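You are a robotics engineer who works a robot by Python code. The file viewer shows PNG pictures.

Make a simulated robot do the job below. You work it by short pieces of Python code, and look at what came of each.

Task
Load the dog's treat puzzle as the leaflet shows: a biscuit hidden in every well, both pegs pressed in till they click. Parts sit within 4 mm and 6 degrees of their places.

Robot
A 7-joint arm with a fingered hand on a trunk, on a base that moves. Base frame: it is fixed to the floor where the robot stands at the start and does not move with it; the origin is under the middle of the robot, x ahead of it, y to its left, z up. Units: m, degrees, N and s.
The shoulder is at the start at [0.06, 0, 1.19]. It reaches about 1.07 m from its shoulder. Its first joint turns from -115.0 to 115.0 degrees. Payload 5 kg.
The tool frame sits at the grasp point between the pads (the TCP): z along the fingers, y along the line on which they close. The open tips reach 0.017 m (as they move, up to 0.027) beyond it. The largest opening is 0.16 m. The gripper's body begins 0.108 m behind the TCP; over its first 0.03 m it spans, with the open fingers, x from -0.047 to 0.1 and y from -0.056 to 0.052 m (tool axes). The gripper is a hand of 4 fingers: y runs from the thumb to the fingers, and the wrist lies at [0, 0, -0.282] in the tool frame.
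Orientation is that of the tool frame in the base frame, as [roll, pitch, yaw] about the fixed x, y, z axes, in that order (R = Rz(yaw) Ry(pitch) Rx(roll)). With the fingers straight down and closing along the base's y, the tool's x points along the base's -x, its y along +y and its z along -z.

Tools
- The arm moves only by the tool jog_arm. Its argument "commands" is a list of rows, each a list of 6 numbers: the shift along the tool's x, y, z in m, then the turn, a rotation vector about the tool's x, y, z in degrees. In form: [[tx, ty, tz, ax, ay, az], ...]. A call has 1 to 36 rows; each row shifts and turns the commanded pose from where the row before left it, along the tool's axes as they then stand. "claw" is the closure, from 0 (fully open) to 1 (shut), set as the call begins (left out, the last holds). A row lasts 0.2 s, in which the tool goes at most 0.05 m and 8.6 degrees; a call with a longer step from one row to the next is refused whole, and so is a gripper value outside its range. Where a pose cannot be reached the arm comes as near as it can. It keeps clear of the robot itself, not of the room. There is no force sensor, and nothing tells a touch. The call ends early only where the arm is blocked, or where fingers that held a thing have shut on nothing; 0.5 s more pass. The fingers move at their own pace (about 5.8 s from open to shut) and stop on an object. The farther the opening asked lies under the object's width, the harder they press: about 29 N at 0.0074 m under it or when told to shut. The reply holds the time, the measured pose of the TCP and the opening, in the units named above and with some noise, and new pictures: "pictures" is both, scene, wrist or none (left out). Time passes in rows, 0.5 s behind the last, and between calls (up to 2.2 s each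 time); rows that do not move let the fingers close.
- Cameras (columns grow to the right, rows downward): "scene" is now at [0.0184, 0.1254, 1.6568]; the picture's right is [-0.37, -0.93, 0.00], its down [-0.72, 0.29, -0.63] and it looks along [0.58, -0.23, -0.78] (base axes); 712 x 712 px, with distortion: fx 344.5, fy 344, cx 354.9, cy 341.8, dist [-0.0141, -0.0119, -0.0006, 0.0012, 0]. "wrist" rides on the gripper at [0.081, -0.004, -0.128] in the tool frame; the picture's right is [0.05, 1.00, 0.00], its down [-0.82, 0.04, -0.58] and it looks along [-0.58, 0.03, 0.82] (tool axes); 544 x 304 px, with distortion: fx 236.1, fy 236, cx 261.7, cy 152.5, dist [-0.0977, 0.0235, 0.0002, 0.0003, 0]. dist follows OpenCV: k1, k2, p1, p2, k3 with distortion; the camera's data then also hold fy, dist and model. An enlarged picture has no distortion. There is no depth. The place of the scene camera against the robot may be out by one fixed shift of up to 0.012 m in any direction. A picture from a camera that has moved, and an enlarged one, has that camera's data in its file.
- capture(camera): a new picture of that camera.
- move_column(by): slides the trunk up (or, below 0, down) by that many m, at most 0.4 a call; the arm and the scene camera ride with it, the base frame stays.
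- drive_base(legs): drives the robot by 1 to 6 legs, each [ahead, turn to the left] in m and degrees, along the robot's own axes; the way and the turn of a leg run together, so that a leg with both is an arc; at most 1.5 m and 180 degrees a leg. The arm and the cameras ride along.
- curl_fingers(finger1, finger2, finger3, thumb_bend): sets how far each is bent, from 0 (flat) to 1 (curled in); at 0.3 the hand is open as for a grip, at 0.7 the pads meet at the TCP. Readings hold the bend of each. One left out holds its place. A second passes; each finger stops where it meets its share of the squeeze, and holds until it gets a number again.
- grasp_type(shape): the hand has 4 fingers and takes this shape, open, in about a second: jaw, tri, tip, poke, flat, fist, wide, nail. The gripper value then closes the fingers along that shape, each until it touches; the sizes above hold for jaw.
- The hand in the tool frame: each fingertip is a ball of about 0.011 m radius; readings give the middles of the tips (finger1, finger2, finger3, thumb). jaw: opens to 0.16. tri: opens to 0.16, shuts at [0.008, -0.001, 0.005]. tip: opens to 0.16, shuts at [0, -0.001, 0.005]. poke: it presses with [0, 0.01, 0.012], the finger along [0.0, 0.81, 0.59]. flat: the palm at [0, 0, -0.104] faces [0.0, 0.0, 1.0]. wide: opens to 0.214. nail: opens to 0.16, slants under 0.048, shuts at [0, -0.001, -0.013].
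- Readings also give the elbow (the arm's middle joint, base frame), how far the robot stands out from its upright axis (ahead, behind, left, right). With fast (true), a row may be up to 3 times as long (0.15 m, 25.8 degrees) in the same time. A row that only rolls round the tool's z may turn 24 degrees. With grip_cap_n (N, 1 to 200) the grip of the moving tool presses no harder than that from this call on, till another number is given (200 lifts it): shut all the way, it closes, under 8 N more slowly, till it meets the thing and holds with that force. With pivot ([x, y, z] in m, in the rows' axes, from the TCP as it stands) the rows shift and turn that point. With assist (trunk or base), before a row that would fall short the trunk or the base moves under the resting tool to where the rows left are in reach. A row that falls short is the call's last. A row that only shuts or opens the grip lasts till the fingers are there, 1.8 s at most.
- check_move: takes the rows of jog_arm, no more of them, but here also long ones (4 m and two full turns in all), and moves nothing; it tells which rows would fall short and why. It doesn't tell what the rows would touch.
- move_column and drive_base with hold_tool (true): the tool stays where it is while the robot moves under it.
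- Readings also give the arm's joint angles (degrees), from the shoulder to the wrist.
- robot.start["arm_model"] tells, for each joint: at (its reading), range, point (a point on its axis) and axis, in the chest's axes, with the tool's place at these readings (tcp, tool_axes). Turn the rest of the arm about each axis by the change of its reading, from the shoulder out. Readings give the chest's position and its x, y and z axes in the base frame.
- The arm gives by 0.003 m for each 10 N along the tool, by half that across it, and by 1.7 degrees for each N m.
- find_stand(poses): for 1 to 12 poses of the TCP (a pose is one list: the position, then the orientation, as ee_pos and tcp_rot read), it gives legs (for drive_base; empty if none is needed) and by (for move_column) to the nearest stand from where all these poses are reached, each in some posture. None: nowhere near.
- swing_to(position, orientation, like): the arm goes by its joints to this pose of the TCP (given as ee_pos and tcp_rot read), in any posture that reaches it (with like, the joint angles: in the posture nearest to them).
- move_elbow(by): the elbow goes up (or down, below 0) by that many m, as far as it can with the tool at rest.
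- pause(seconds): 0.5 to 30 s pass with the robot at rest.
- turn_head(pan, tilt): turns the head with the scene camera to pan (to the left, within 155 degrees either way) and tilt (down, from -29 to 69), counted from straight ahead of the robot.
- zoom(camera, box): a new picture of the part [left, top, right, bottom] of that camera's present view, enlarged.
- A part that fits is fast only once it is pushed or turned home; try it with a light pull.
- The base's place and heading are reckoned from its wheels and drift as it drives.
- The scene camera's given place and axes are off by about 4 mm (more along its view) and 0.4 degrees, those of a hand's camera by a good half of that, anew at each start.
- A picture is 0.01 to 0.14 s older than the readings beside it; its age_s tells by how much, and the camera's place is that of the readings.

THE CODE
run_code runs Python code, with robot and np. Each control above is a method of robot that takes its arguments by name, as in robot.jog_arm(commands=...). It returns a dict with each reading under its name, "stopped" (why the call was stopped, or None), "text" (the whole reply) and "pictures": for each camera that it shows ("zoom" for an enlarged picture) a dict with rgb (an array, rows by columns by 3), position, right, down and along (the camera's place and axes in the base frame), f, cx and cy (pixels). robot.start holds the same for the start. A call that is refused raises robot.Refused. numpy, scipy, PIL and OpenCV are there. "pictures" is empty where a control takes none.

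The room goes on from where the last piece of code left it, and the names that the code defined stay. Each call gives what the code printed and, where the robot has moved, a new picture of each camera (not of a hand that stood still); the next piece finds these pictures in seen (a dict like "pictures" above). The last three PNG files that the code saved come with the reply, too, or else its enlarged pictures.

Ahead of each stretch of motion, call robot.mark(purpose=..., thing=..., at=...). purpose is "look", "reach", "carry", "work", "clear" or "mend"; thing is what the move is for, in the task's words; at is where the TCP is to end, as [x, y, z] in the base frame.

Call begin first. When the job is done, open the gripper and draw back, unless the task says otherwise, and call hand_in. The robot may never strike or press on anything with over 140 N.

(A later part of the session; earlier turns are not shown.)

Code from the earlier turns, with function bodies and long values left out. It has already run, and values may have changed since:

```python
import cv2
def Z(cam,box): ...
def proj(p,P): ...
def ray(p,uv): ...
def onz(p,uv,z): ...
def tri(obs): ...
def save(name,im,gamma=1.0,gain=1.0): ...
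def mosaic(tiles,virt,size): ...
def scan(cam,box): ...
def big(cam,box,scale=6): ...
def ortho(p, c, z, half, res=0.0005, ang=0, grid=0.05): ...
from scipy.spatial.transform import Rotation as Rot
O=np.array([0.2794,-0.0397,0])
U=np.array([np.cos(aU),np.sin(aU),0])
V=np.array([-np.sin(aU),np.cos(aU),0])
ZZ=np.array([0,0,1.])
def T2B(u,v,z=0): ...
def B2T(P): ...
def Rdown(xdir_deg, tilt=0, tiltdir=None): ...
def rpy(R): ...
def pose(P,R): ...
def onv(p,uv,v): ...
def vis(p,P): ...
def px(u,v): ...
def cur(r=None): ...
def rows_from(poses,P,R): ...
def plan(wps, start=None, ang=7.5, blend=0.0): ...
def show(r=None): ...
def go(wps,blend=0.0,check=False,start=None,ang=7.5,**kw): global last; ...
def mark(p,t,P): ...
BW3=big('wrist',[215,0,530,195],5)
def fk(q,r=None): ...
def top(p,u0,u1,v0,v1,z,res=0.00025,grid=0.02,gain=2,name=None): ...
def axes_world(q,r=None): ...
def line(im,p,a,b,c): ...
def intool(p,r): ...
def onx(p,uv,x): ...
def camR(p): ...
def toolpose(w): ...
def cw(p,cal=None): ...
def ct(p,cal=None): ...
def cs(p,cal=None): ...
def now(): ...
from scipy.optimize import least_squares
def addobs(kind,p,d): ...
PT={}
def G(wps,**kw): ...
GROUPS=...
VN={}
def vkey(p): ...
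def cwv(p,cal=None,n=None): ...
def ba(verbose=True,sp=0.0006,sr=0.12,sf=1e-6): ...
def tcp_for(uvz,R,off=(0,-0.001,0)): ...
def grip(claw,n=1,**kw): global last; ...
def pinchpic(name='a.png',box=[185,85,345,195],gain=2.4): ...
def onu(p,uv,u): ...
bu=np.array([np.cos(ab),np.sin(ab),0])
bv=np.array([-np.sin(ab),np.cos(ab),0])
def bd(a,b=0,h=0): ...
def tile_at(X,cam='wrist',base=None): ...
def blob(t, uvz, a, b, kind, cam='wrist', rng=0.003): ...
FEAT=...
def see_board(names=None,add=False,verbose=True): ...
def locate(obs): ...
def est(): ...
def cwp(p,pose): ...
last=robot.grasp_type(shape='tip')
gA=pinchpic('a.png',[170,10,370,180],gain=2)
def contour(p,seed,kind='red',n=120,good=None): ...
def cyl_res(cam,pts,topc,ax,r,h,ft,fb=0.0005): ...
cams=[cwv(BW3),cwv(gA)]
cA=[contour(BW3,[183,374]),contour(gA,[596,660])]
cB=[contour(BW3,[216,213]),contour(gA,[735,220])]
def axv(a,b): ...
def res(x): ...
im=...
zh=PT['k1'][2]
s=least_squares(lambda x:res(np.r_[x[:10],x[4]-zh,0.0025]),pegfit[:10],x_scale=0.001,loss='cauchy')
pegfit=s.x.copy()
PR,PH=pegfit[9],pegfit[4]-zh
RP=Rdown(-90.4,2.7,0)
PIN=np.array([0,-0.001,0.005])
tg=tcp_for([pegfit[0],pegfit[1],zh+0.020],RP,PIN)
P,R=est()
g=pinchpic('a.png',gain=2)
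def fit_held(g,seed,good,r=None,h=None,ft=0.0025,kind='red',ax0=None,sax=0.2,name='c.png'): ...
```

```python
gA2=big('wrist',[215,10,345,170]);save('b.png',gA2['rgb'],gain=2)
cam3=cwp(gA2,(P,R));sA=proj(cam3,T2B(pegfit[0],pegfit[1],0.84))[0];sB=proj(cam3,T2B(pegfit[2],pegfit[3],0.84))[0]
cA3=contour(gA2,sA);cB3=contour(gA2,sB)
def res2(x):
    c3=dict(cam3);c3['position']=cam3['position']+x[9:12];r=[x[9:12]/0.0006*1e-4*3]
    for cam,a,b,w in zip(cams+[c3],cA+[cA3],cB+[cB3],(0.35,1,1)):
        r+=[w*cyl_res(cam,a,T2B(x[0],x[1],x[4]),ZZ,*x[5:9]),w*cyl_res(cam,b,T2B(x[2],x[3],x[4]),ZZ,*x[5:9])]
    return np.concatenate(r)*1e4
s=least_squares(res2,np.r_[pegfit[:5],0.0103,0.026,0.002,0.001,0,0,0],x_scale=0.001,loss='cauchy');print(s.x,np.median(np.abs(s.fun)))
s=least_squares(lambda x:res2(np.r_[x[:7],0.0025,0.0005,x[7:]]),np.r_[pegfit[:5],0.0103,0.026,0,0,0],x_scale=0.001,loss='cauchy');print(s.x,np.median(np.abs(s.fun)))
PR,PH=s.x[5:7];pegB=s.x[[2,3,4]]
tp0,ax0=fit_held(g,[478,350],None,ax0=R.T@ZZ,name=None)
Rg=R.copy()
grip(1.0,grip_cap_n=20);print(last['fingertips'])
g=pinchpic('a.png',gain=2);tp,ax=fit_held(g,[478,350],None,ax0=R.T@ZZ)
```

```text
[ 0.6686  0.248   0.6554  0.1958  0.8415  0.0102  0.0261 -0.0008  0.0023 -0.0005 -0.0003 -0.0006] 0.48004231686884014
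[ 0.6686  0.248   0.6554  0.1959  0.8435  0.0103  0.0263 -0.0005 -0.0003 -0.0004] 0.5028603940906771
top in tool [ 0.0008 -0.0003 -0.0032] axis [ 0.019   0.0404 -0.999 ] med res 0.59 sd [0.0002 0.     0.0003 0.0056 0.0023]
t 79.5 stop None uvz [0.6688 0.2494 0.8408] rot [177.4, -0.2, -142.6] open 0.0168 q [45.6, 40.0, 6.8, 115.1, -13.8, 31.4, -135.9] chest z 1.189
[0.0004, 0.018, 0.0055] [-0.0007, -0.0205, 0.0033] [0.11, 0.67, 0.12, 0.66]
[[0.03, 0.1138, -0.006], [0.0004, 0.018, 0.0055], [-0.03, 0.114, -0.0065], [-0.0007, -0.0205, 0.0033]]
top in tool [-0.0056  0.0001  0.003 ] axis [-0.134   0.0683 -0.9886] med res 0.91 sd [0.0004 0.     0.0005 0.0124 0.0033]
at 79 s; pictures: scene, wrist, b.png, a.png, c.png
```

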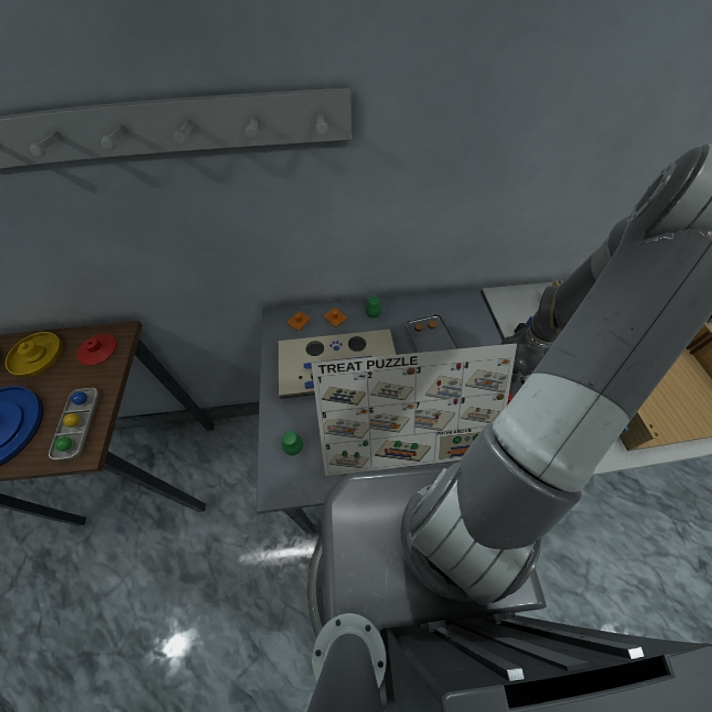

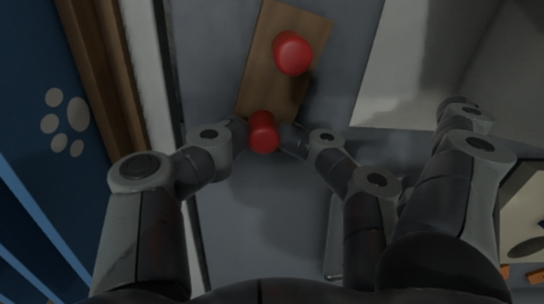

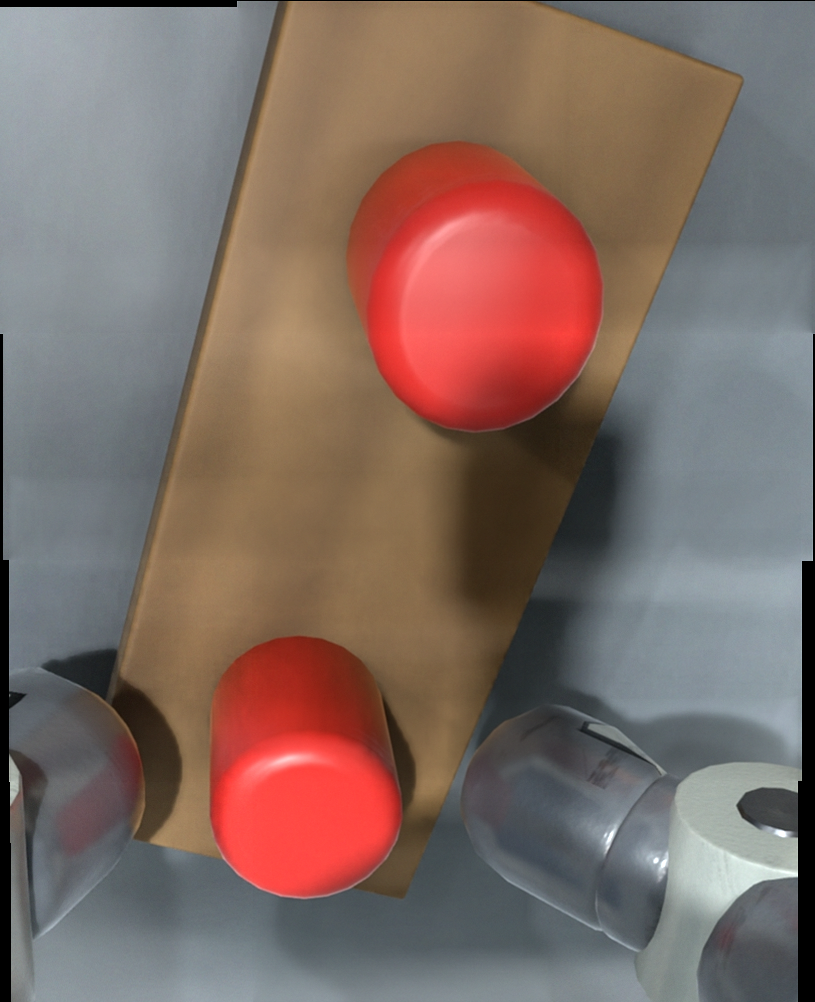

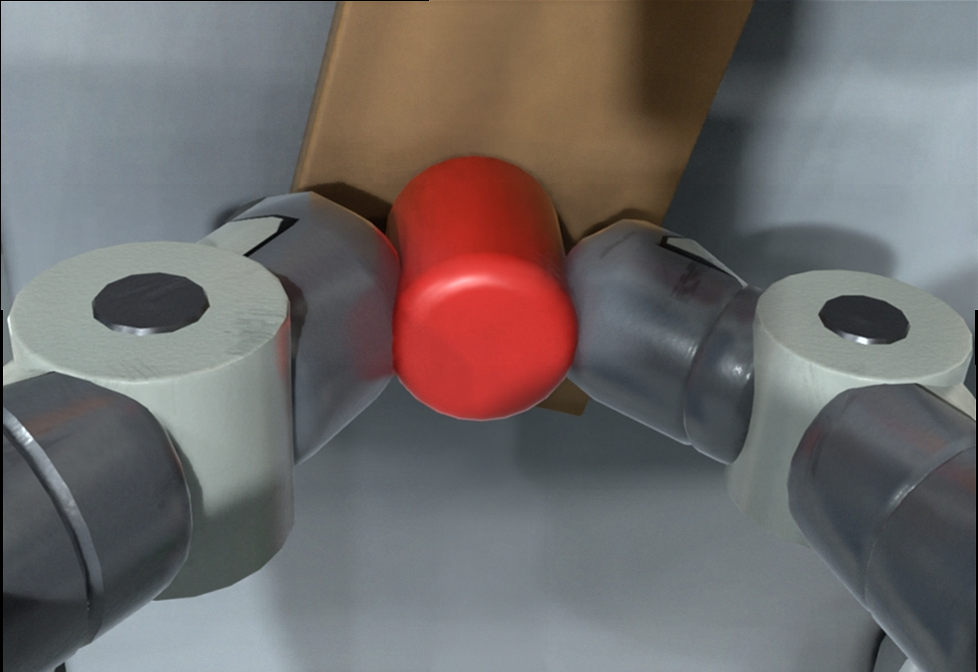

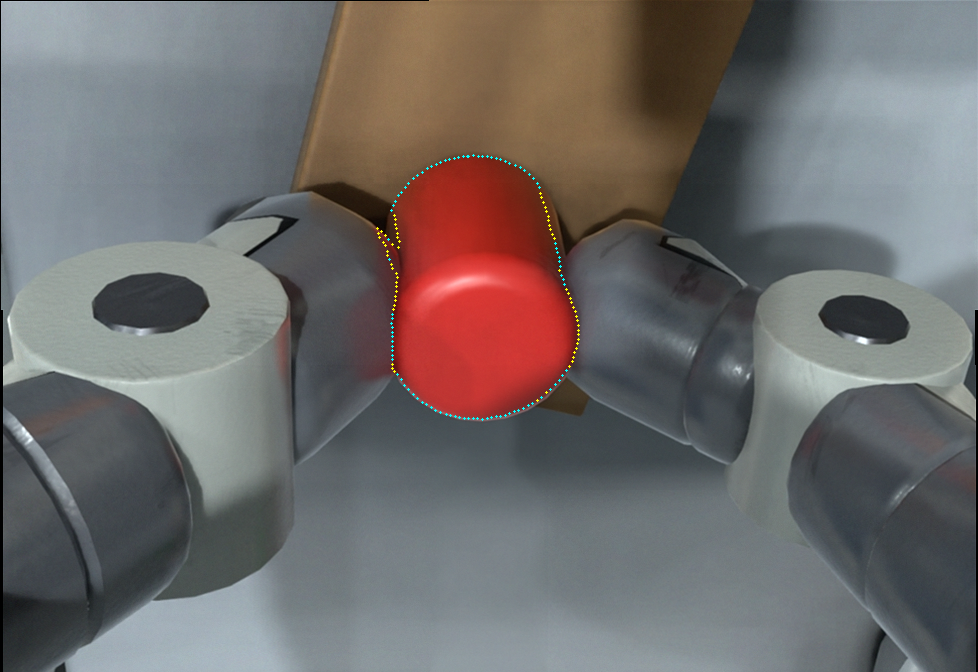

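```python
def fit_z(g,seed,good,zt_,r=None,h=None,ft=0.0025,kind='red',name='c.png'):
    r=r or PR;h=h or PH;c=contour(g,seed,kind,200,good);cam=ct(g)
    def ax(x): v=np.array([x[2],x[3],-1]);return v/np.linalg.norm(v)
    x0=np.r_[onz(cam,seed,zt_)[0][:2],0,0]
    f=lambda x:cyl_res(cam,c,np.r_[x[:2],zt_],ax(x),r,h,ft)*1e4
    s=least_squares(f,x0,x_scale=0.001,loss='soft_l1');s=least_squares(f,s.x,x_scale=0.001,loss='cauchy')
    im=np.clip(g['rgb']*2.0,0,255).astype(np.uint8).copy()
    for q,e in zip(c,s.fun): cv2.circle(im,tuple(np.round(q).astype(int)),1,(0,255,255) if abs(e)<1.5 else (255,255,0),-1)
    if name: save(name,im)
    print('top in tool',s.x[:2],'axis',ax(s.x),'med res',np.median(np.abs(s.fun)).round(2))
    return np.r_[s.x[:2],zt_],ax(s.x)
arcs=lambda x,y:y<195 or y>378
tp,ax=fit_z(g,[483,345],arcs,-0.003,name=None)
mark('carry','first peg to the left hole',T2B(*PT['hL'])+[0,0,0.024])
P,R=est()
go([(P+[0,0,0.018],R,0.006),(P+[0,0,0.04],R,0.012)],start=(P,R));print(last['fingertips'])
g=pinchpic('a.png',gain=2);tp,ax=fit_z(g,[483,345],arcs,-0.003)
```

```text
top in tool [-0.0003 -0.0005] axis [-0.0084  0.0381 -0.9992] med res 0.29
t 81.0 stop None uvz [0.6683 0.2493 0.882 ] rot [177.4, -0.2, -142.6] open 0.0167 q [46.4, 34.8, 7.9, 115.8, -14.6, 36.6, -137.6] chest z 1.189
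[[0.0298, 0.099, 0.0029], [0.0004, 0.018, 0.0055], [-0.0301, 0.0963, 0.0033], [-0.0007, -0.0205, 0.0033]]
top in tool [-0.0003 -0.0002] axis [-0.0113  0.05   -0.9987] med res 0.22
at 81 s; pictures: scene, wrist, a.png, c.png
```

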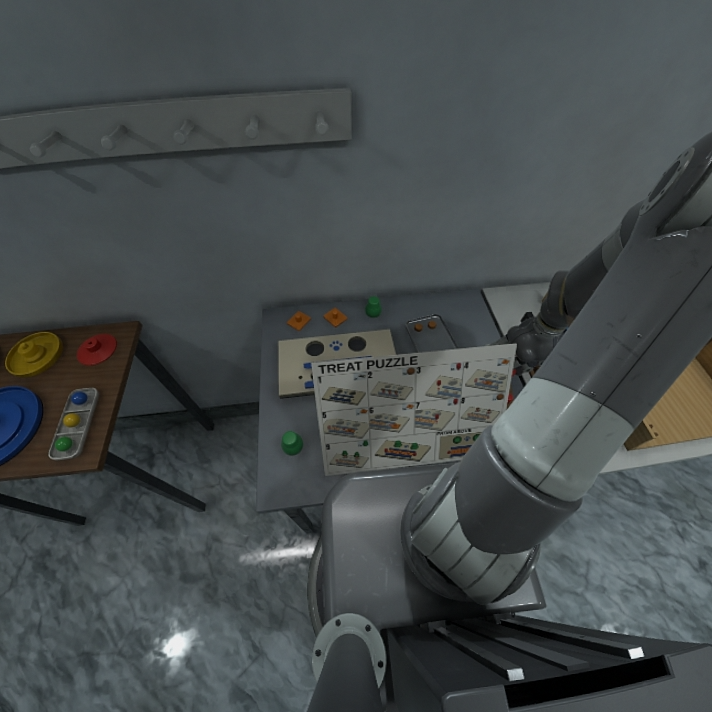

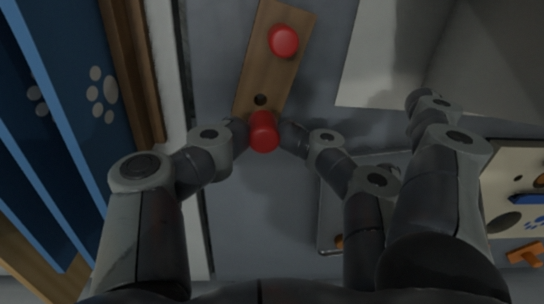

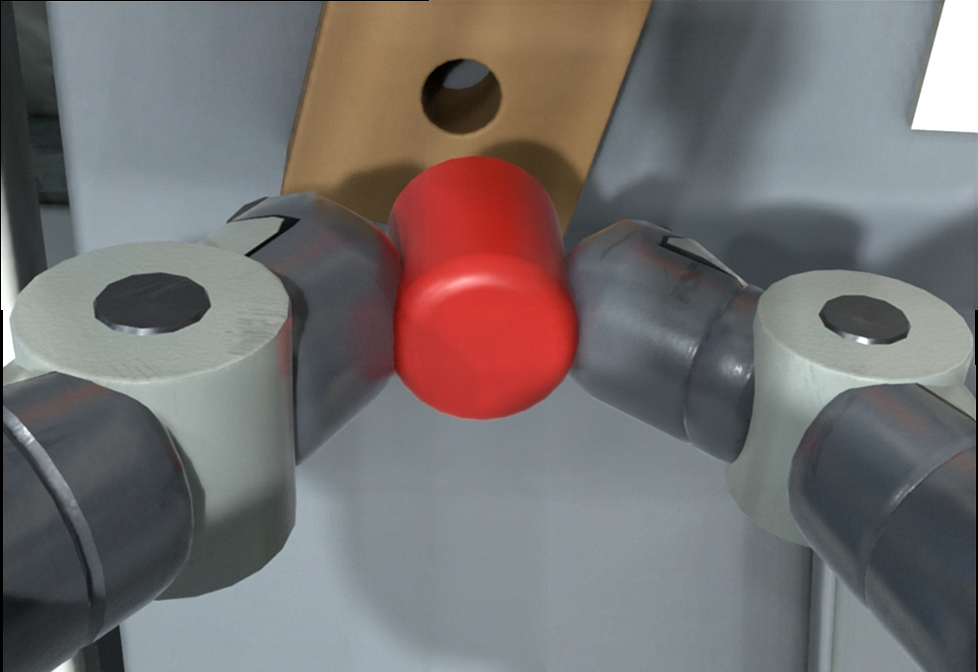

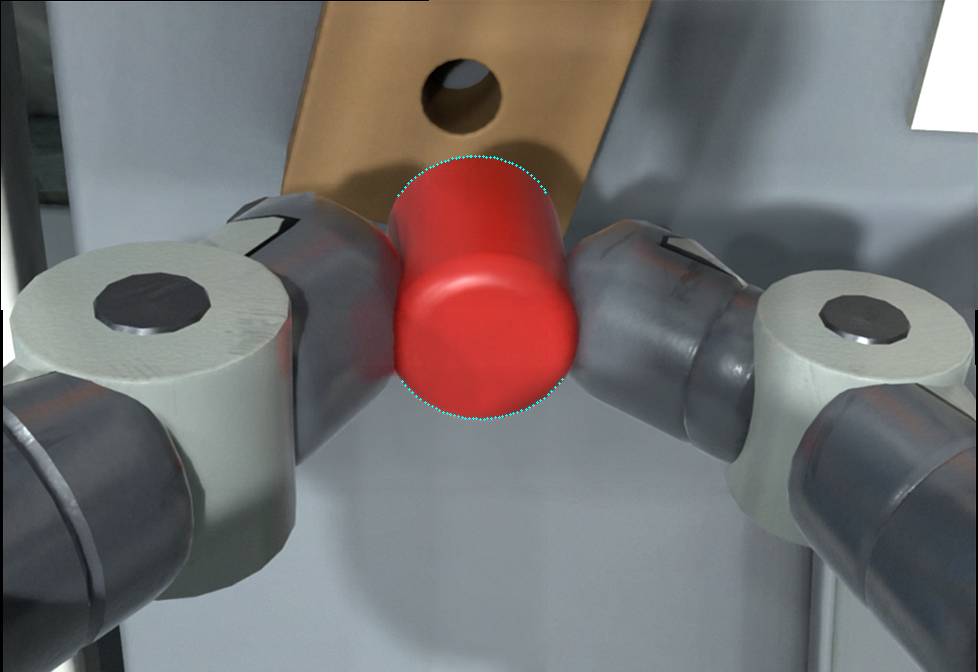

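```python
def align(R,ax):
    a=R@ax;v=np.cross(a,ZZ);return Rot.from_rotvec(v/np.linalg.norm(v)*np.arcsin(np.linalg.norm(v))).as_matrix()@R
RI=align(RP,ax);tip=tp-ax*(PH+0.012);print(tip,rpy(RI))
tg=tcp_for(PT['hL']+[0,0,0.007],RI,tip)
go([(T2B(0.662,0.346,0.884),RP,0.02),(T2B(0.14,0.338,0.882),RI,0.03),(tg,None,0.007)],start=est(),blend=0.035)
P,R=locate(see_board(add=True))
g=pinchpic('a.png',gain=2);tp,ax=fit_z(g,[483,345],arcs,-0.003);tip=tp-ax*(PH+0.012)
print('tip-hole',B2T(P+R@tip)-PT['hL'],'axis',B2T(O+R@ax))
gs=big('scene',[250,310,370,410]);save('b.png',gs['rgb'],gain=2)
```

```text
[ 0.0001 -0.0021  0.0353] [ 177.1338    0.6494 -142.6005]
t 86.7 stop None uvz [0.1272 0.3362 0.8644] rot [177.0, 0.5, -142.8] open 0.0167 q [-24.7, 37.3, 5.0, 114.6, -9.1, 30.6, -70.5] chest z 1.1892
Traceback (most recent call last):
  File "code50", line 6, in <module>
    P,R=locate(see_board(add=True))
        ~~~~~~^^^^^^^^^^^^^^^^^^^^^
  File "code32", line 45, in locate
    s=least_squares(res,np.zeros(6),x_scale=0.001);n=s.x;P,R=toolpose(obs[0][0]);VN[vkey(obs[0][0])]=n
                                                                      ~~~^^^
IndexError: list index out of range
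at 87 s; pictures: scene, wrist, 637_zoom.png, 638_zoom.png, 639_zoom.png
```

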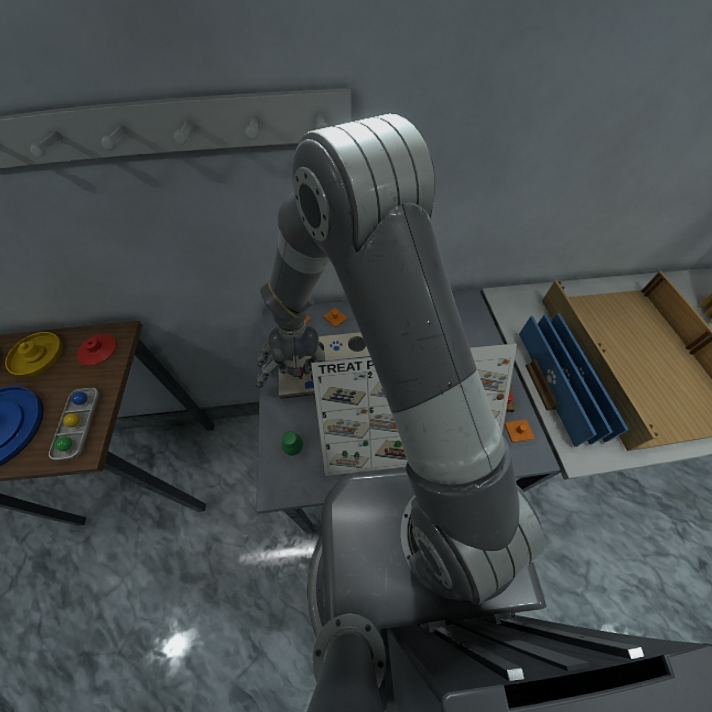

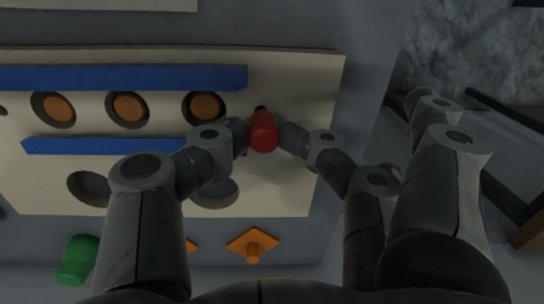

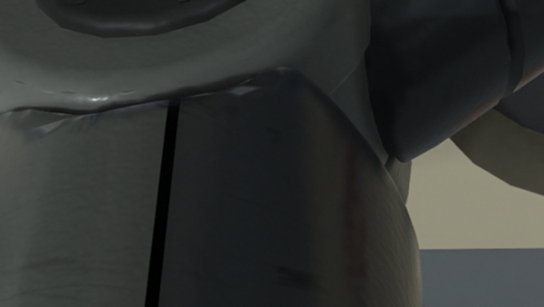

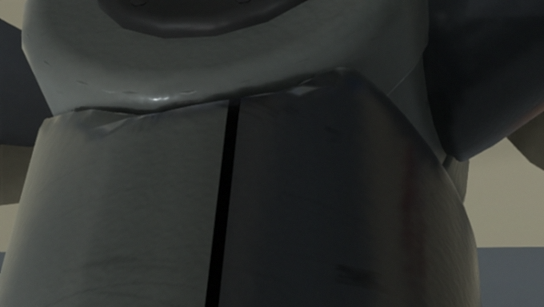

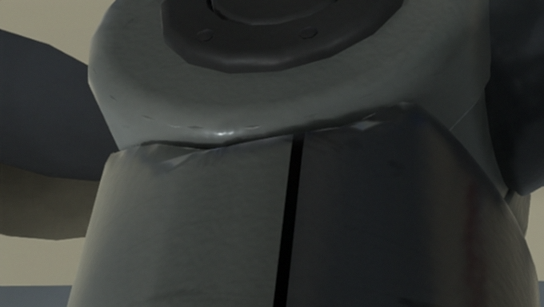

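```python
CORN={'bdNL':(1,1),'bdFL':(1,-1),'bdFR':(-1,-1),'bdNR':(-1,1)}
BU=bu[0]*U+bu[1]*V;BV=bv[0]*U+bv[1]*V
def corner(t,uvz,sg,rng=0.003):
    c=cw(t);ch=cv2.GaussianBlur(t['rgb'].astype(np.float32).mean(2),(0,0),1.0);C=T2B(*uvz);e=[sg[0]*BU,sg[1]*BV]
    for rg in (rng,0.001):
        d=[]
        for a,n in ((e[0],e[1]),(e[1],e[0])):
            s=np.arange(-rg,rg,0.00004);L=np.linspace(0.004,0.014,12)
            X=C+L[:,None,None]*a+s[None,:,None]*n;uv=proj(c,X.reshape(-1,3)).astype(np.float32).reshape(12,-1,2)
            pr=cv2.remap(ch,uv[...,0],uv[...,1],cv2.INTER_LINEAR,borderMode=cv2.BORDER_REPLICATE);gr=pr[:,8:]-pr[:,:-8]
            ee=s[4:-4][gr.argmax(1)]
            if np.median(np.abs(ee-np.median(ee)))>0.00012 or np.median(gr.max(1))<2: return None
            d.append(np.median(ee))
        C=C+d[0]*e[1]+d[1]*e[0]
    return proj(c,C)[0],B2T(C)
def see_board(names=None,add=False,verbose=True):
    base=robot.capture(camera='wrist')['pictures']['wrist'];out=[]
    for k in names or list(FEAT)+list(CORN):
        X=PT[k];t=tile_at(T2B(*X),base=base)
        if t is None: continue
        r=blob(t,X,*FEAT[k][1:]) if k in FEAT else corner(t,X,CORN[k])
        if r is None: continue
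        if verbose: print(k,'d',(r[1]-X)[:2])
        out.append((t,k,r[0]))
        if add: addobs('w',t,{k:r[0]})
    return out
P,R=locate(see_board(add=True))
g=pinchpic('a.png',gain=2);tp,ax=fit_z(g,[483,345],arcs,-0.003,name=None);tip=tp-ax*(PH+0.012)
print('tip-hole',B2T(P+R@tip)-PT['hL'],'axis',B2T(O+R@ax))
def overlay_hole(g,P,R,hole,tip,name='a.png'):
    c=cwp(g,(P,R));im=cv2.resize(np.clip(g['rgb'][60:300,360:600]*2.2,0,255).astype(np.uint8),None,fx=4,fy=4,interpolation=cv2.INTER_CUBIC)
    T=P+R@tip;T[2]=hole[2]
    for C,r,col in ((T2B(*hole),0.0054,(0,255,255)),(T,0.0045,(255,255,0))):
        for a in np.linspace(0,6.283,48): cv2.circle(im,tuple(np.round((proj(c,C+r*(np.cos(a)*U+np.sin(a)*V))[0]-[360,60])*4+1.5).astype(int)),1,col,-1)
    save(name,im)
overlay_hole(g,P,R,PT['hL'],tip)
gs=big('scene',[250,310,370,410]);save('b.png',gs['rgb'],gain=2)
```

```text
bdNL d [-0.0016 -0.0009]
bdFL d [-0.0014  0.0011]
bdFR d [0.0016 0.0004]
noise [ 0.0015  0.0001 -0.0017] [-0.0353 -0.0119  0.0424] max res 0.6 sd [0.0001 0.0002 0.0003] TCP [0.1275 0.3364 0.8648]
top in tool [-0.0003 -0.    ] axis [-0.0097  0.058  -0.9983] med res 0.2
tip-hole [0.0002 0.0002 0.0062] axis [-0.007   0.0019  1.    ]
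at 87 s; pictures: a.png, b.png
```

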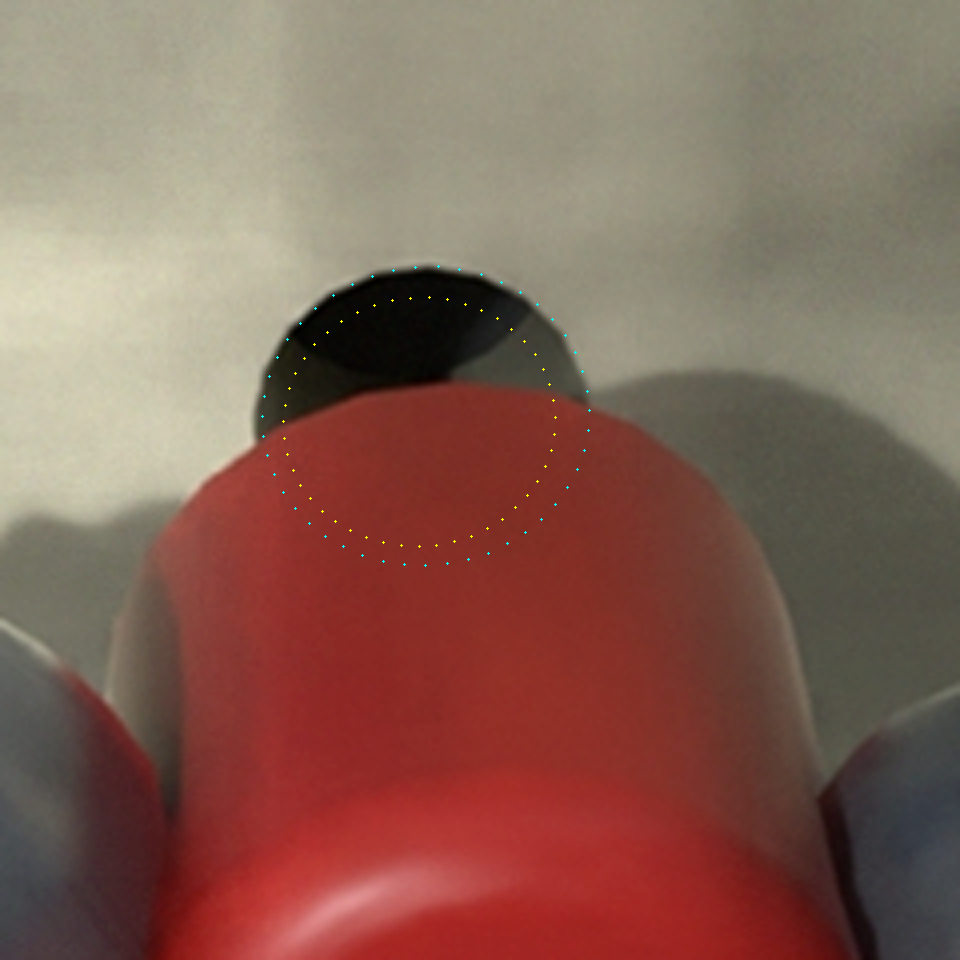

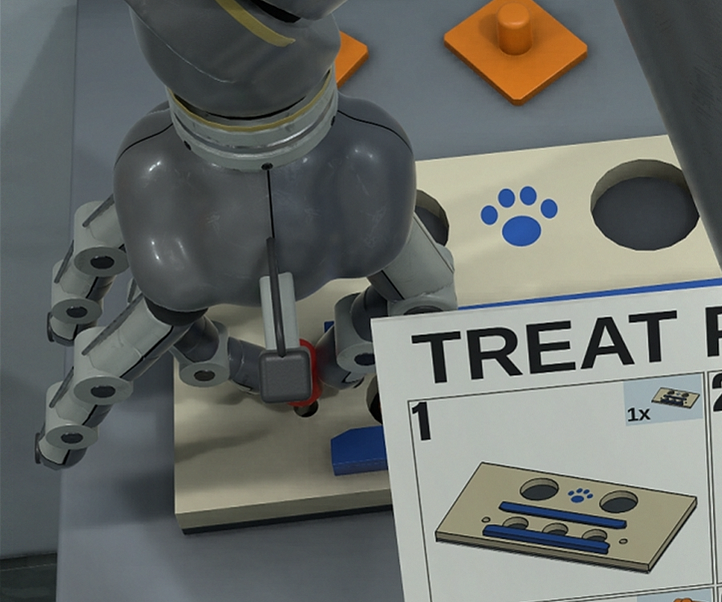

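```python
go([(P+[0,0,-0.011]-0.0001*V,R,0.003)],start=(P,R))
P,R=locate(see_board())
g=pinchpic('a.png',gain=2);tp,ax=fit_z(g,[483,345],arcs,-0.003,name=None);tip=tp-ax*(PH+0.012)
print('tip-hole',B2T(P+R@tip)-PT['hL'],'axis',B2T(O+R@ax),last['fingertips'])
```

```text
t 87.7 stop None uvz [0.1281 0.3353 0.855 ] rot [177.0, 0.5, -142.9] open 0.0167 q [-24.7, 38.5, 5.0, 114.4, -9.0, 29.5, -70.1] chest z 1.1893
bdNL d [-0.0001  0.0005]
bdFL d [-0.      0.0016]
bdFR d [0.001  0.0012]
noise [-0.0004 -0.     -0.0007] [-0.0475 -0.0167 -0.0108] max res 0.71 sd [0.0001 0.0002 0.0003] TCP [0.1274 0.3364 0.8549]
top in tool [-0.0004  0.    ] axis [-0.0186  0.0594 -0.9981] med res 0.27
tip-hole [ 0.0001  0.0001 -0.0037] axis [-0.0082  0.0098  0.9999] [[0.0298, 0.099, 0.0029], [0.0004, 0.018, 0.0055], [-0.0301, 0.0963, 0.0033], [-0.0007, -0.0205, 0.0033]]
at 88 s; pictures: scene, wrist, a.png
```

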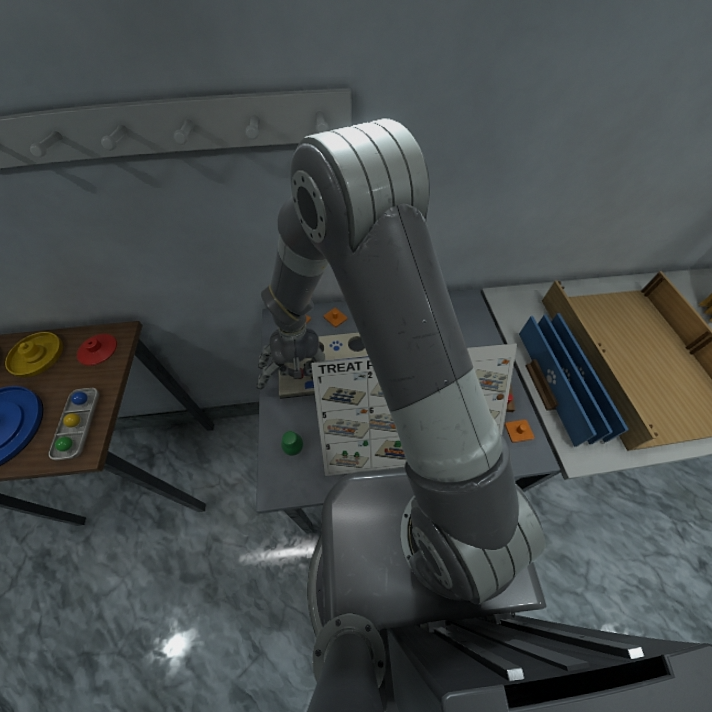

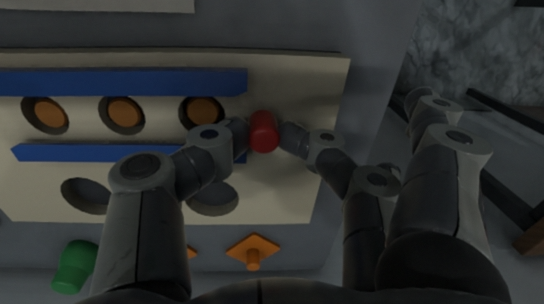

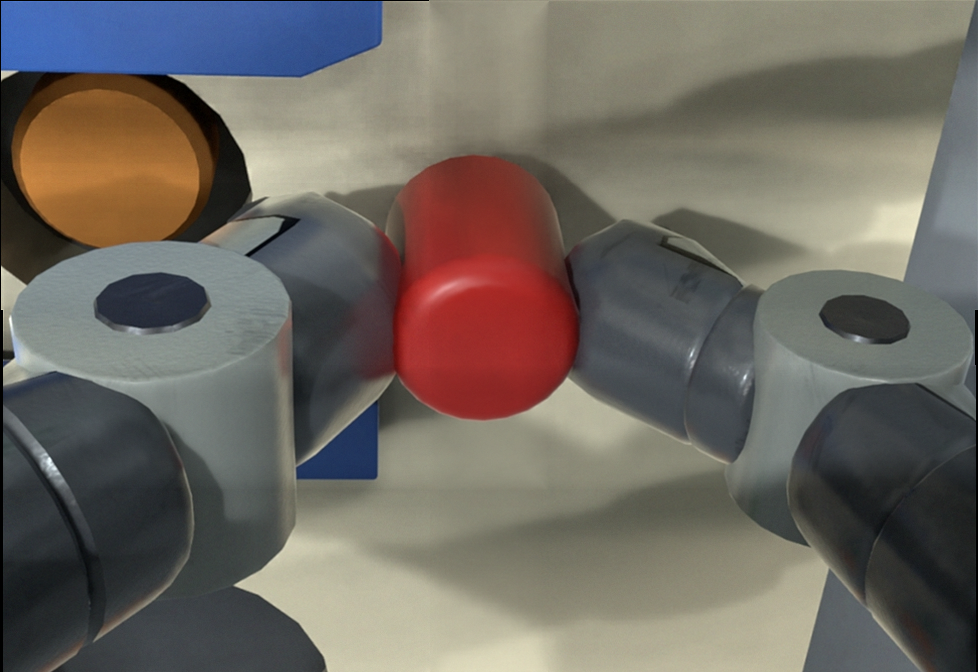

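```python
def pegstate(hole,zt_=-0.003,seed=[483,345],good=None):
    global P,R,g,tp,ax
    P,R=locate(see_board(verbose=False))
    g=pinchpic('a.png',gain=2);tp,ax=fit_z(g,seed,good or arcs,zt_,name=None)
    print('head bottom - hole',B2T(P+R@(tp-ax*PH))-PT[hole],'axis',B2T(O+R@ax),last['fingertips'][1::2])
mark('work','press the first peg till it clicks',P+[0,0,-0.009])
go([(P+[0,0,-0.008],R,0.0027)],start=(P,R))
pegstate('hL')
```

```text
t 88.5 stop None uvz [0.1276 0.3363 0.8494] rot [177.0, 0.5, -142.7] open 0.0167 q [-24.9, 39.4, 4.8, 114.1, -9.0, 28.9, -69.7] chest z 1.1901
noise [-0.0006 -0.      0.0006] [-0.0627 -0.075   0.0135] max res 0.87 sd [0.0001 0.0002 0.0003] TCP [0.127  0.337  0.8494]
top in tool [-0.0008  0.    ] axis [-0.0417  0.0713 -0.9966] med res 0.31
head bottom - hole [-0.0001  0.0005  0.0029] axis [-0.0213  0.0333  0.9992] [[0.0006, 0.0175, 0.0057], [-0.0007, -0.0205, 0.0033]]
at 88 s; pictures: scene, wrist, a.png
```

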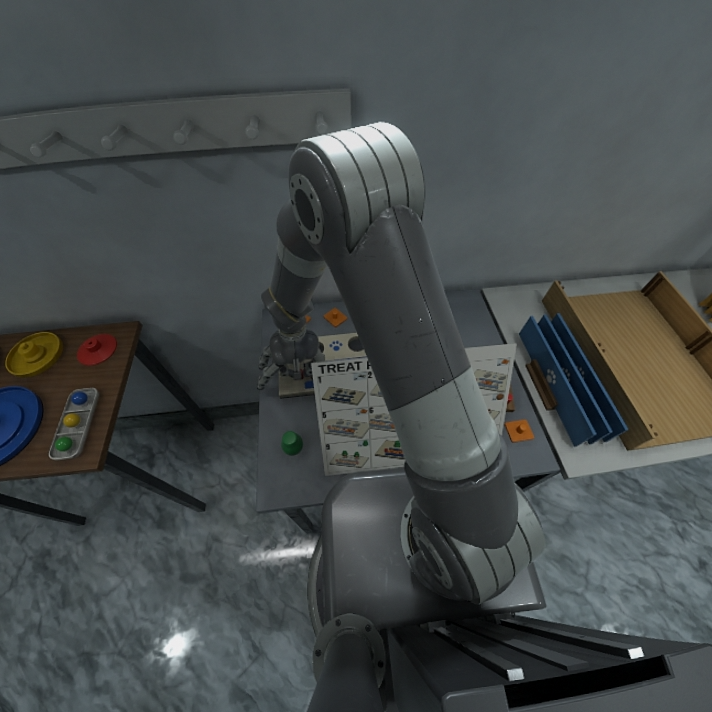

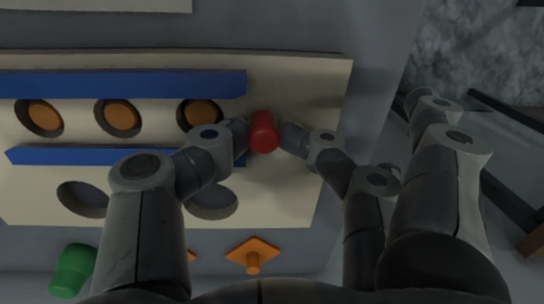

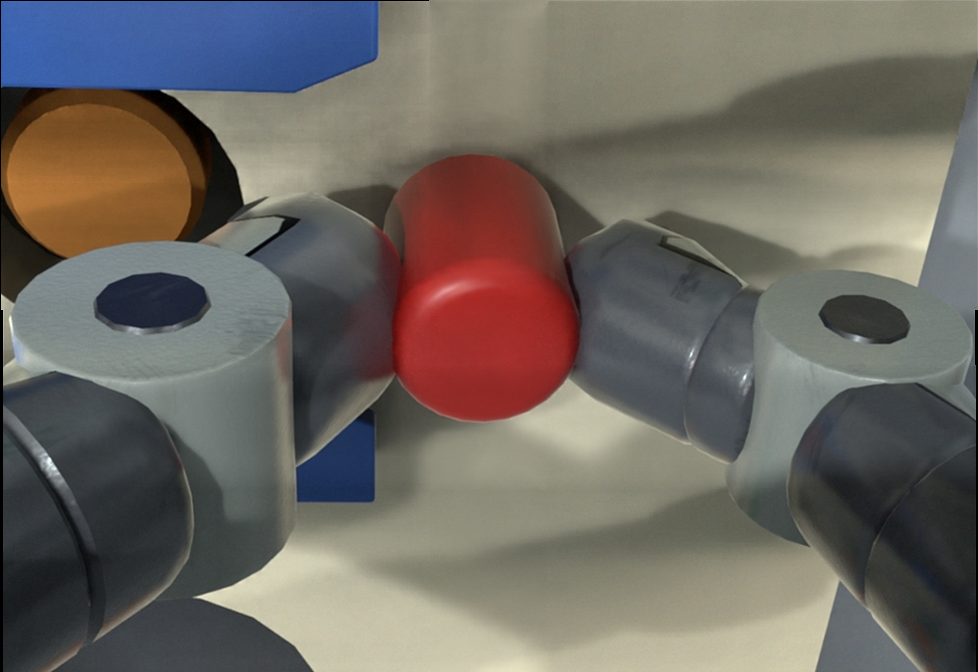

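```python
go([(P+[0,0,-0.002]-0.001*V+0.0004*U,R,0.003),(P+[0,0,-0.006]-0.0012*V+0.0005*U,R,0.002)],start=(P,R))
pegstate('hL')
```

```text
t 89.4 stop None uvz [0.1285 0.335  0.8447] rot [176.9, 0.7, -142.6] open 0.0169 q [-24.8, 39.8, 4.9, 114.3, -8.8, 27.9, -69.5] chest z 1.1901
noise [ 0.0009 -0.0004  0.0005] [ 0.0351 -0.0425  0.0587] max res 0.35 sd [0.0001 0.0002 0.0004] TCP [0.1274 0.3364 0.8447]
top in tool [-0.0008 -0.0003] axis [ 0.0055  0.0079 -1.    ] med res 0.76
head bottom - hole [-0.001   0.0012 -0.0019] axis [ 0.0447 -0.0172  0.9989] [[0.0003, 0.0171, 0.0056], [-0.0007, -0.0205, 0.0033]]
at 89 s; pictures: scene, wrist, a.png
```

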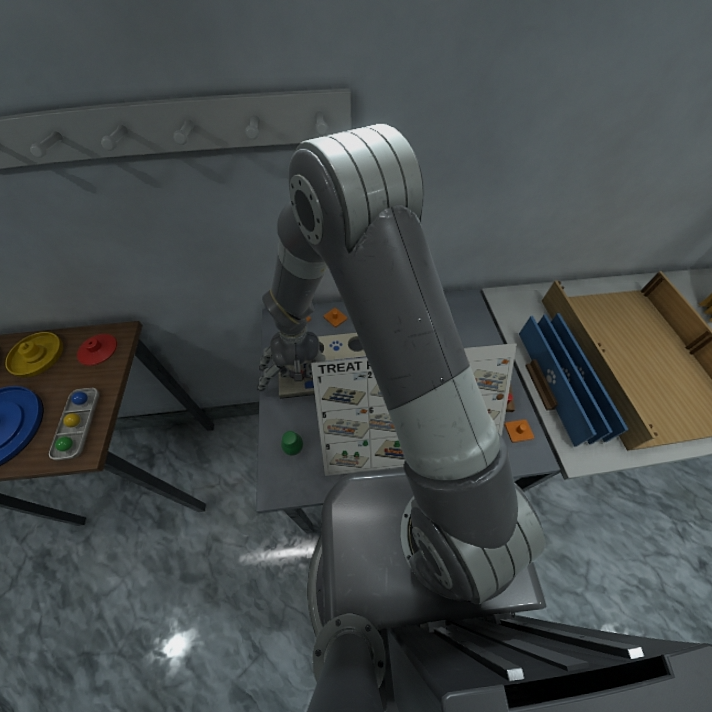

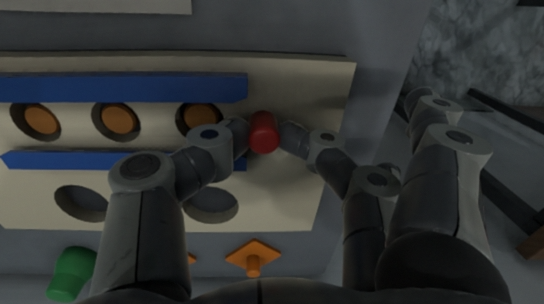

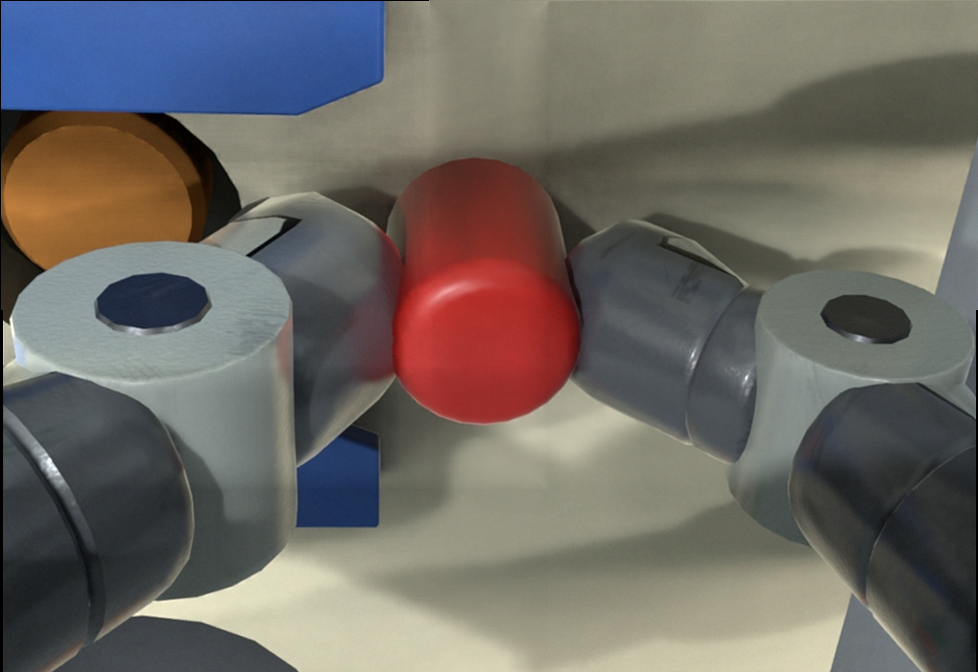

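```python
def edge_y(g,x,y0,y1,rising):
    im=g['rgb'][y0:y1,x-8:x+9].astype(float).mean(1)+1;q=im[:,0]/im[:,1];d=np.diff(np.log(q))*(1 if rising else -1)
    i=d.argmax();w=np.clip(d[max(i-3,0):i+4],0,None);return y0+0.5+np.arange(max(i-3,0),i+4)[:len(w)]@w/w.sum()
def pegheight(hole,xb=476,xt=485,yb=(135,185),yt=(400,450)):
    c=cwp(g,(P,R));H=T2B(*PT[hole]);d=c['position']-H;d[2]=0;d/=np.linalg.norm(d);out=[]
    for x,y,rr in ((xb,edge_y(g,xb,*yb,True),PR),(xt,edge_y(g,xt,*yt,False),-PR+0.0015)):
        D=ray(c,[x,y])[0];t=((H+rr*d-c['position'])@d)/(D@d);out+=[round(y,1),round((c['position']+t*D)[2]-H[2],4)]
    print('px, height of head bottom / top',out)
pegheight('hL')
go([(P+[0,0,-0.003],R,0.0015)],start=(P,R))
pegstate('hL');pegheight('hL')
```

```text
px, height of head bottom / top [np.float64(157.9), np.float64(0.0), np.float64(422.5), np.float64(0.026)]
t 90.0 stop None uvz [0.1285 0.3349 0.8443] rot [176.9, 0.7, -142.7] open 0.0172 q [-24.8, 39.9, 4.9, 114.3, -8.8, 27.8, -69.5] chest z 1.1902
noise [ 0.001  -0.0005  0.0006] [ 0.0388 -0.0464  0.0608] max res 0.36 sd [0.0001 0.0002 0.0004] TCP [0.1276 0.3364 0.8444]
top in tool [-0.001  -0.0011] axis [ 0.0004 -0.123  -0.9924] med res 0.85
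head bottom - hole [-0.0036  0.0014 -0.0019] axis [ 0.1757 -0.0141  0.9843] [[0.0003, 0.0171, 0.0056], [-0.0007, -0.0205, 0.0033]]
px, height of head bottom / top [np.float64(159.1), np.float64(0.0001), np.float64(424.3), np.float64(0.0261)]
at 90 s; pictures: scene, wrist, a.png
```

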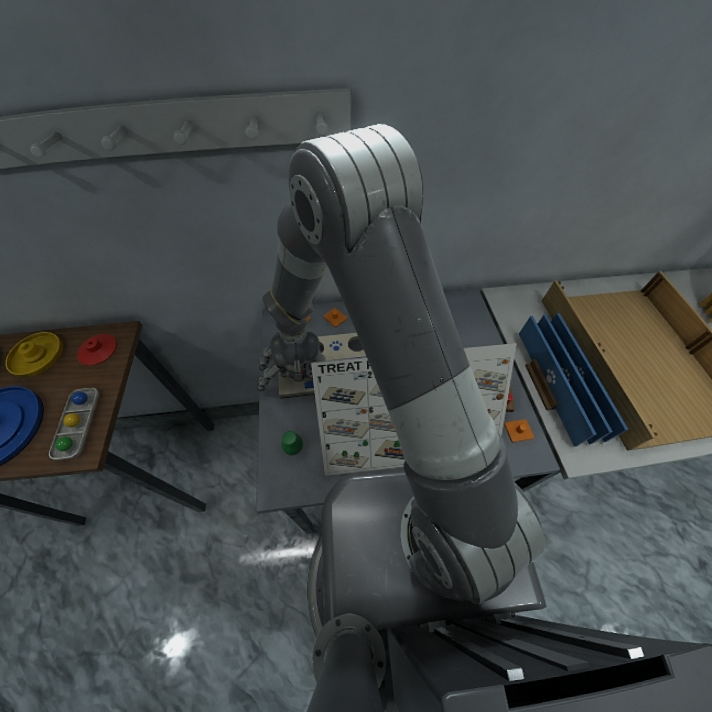

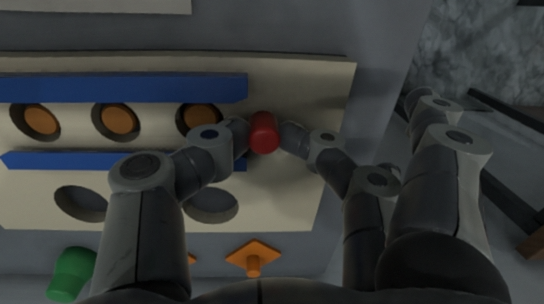

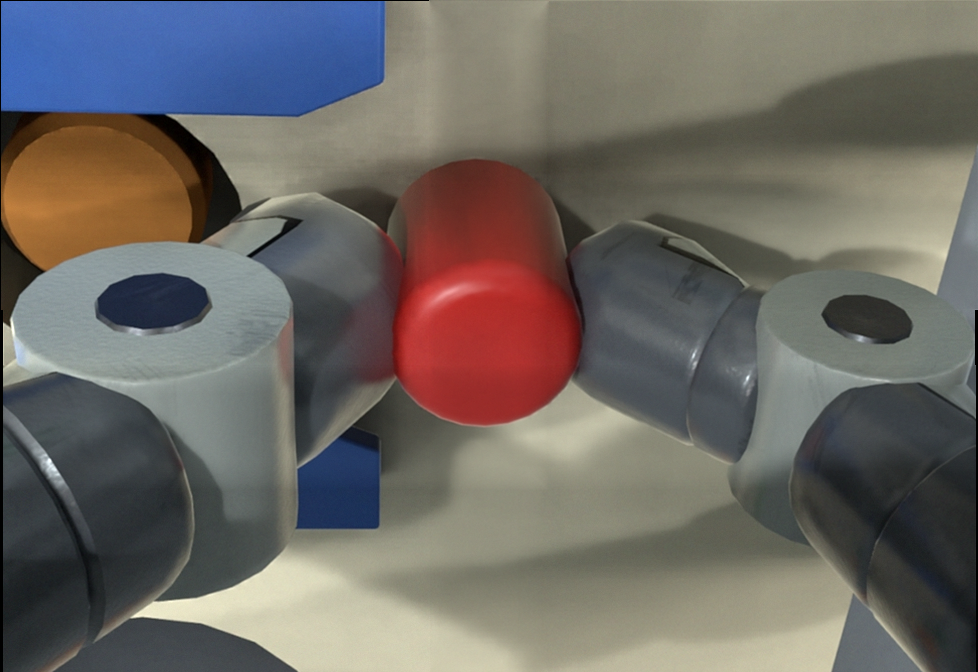

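```python
mark('work','light pull on the first peg',P+[0,0,0.002])
go([(P+[0,0,0.003],R,0.003)],start=(P,R))
pegstate('hL');pegheight('hL')
```

```text
t 90.4 stop None uvz [0.1285 0.3349 0.8445] rot [177.0, 0.7, -142.7] open 0.0171 q [-24.7, 39.8, 4.9, 114.3, -8.8, 27.9, -69.5] chest z 1.1899
noise [ 0.001  -0.0005  0.0005] [ 0.0363 -0.0449  0.0618] max res 0.37 sd [0.0001 0.0002 0.0004] TCP [0.1275 0.3364 0.8445]
top in tool [-0.0009 -0.0012] axis [ 0.0017 -0.1346 -0.9909] med res 1.11
head bottom - hole [-0.0038  0.0013 -0.0017] axis [ 0.1869 -0.0147  0.9823] [[0.0003, 0.0171, 0.0056], [-0.0007, -0.0205, 0.0033]]
px, height of head bottom / top [np.float64(158.9), np.float64(0.0001), np.float64(423.6), np.float64(0.026)]
at 90 s; pictures: scene, wrist, a.png
```

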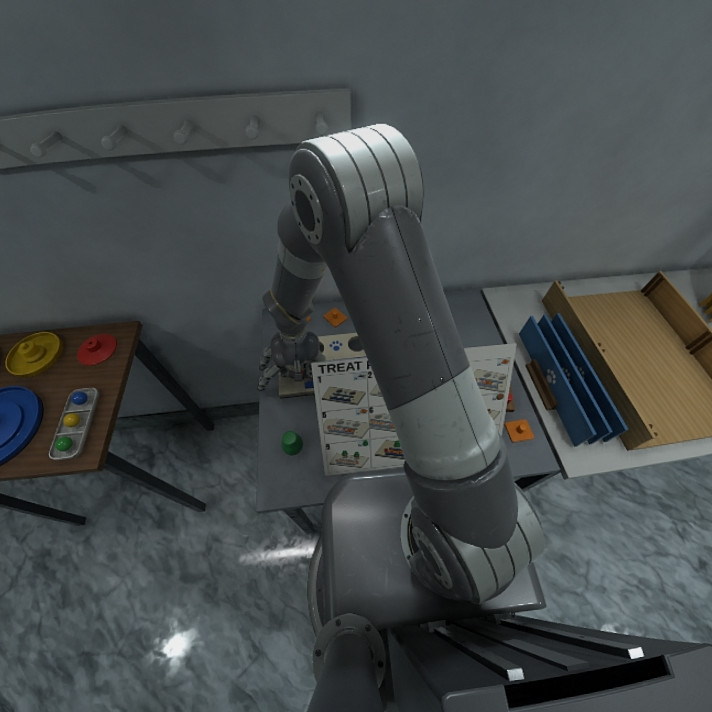

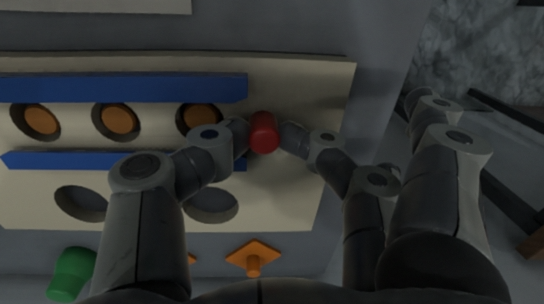

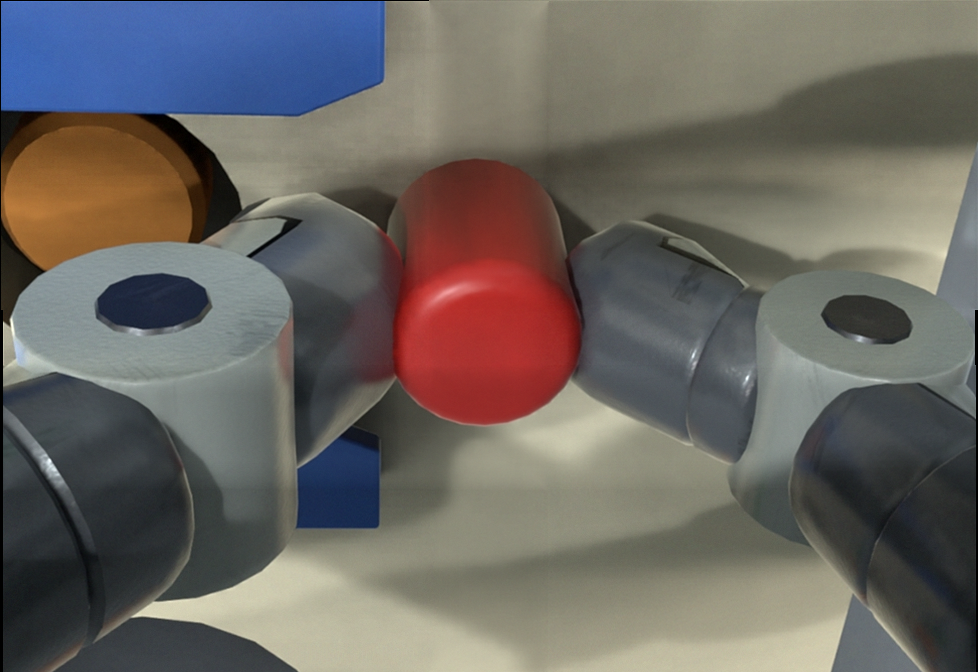

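```python
go([(P+[0,0,0.004],R,0.004)],start=(P,R))
go([(P+[0,0,0.005],R,0.0017)],start=(P,R),grip_cap_n=2)
pegstate('hL',zt_=0.0,seed=[483,330],good=lambda x,y:y<175 or y>365);pegheight('hL',yb=(125,185),yt=(380,450))
```

```text
t 90.9 stop None uvz [0.1283 0.3349 0.8451] rot [177.0, 0.6, -142.8] open 0.0167 q [-24.8, 39.7, 4.9, 114.3, -8.9, 28.2, -69.5] chest z 1.1897
t 91.9 stop None uvz [0.1275 0.3351 0.8481] rot [177.0, 0.5, -142.8] open 0.0157 q [-24.7, 39.3, 5.1, 114.4, -9.0, 28.5, -69.6] chest z 1.1895
noise [0.0005 0.0003 0.0008] [ 0.0009 -0.0477  0.0083] max res 0.7 sd [0.0001 0.0002 0.0003] TCP [0.1268 0.3358 0.8478]
top in tool [-0.0005 -0.0015] axis [ 0.0838 -0.0825 -0.9931] med res 0.76
head bottom - hole [-0.0029  0.0023 -0.0015] axis [ 0.1319 -0.0933  0.9869] [[0.0002, 0.0177, 0.0065], [0.0007, -0.022, 0.0036]]
px, height of head bottom / top [np.float64(151.2), np.float64(-0.0), np.float64(408.2), np.float64(0.0257)]
at 92 s; pictures: scene, wrist, a.png
```

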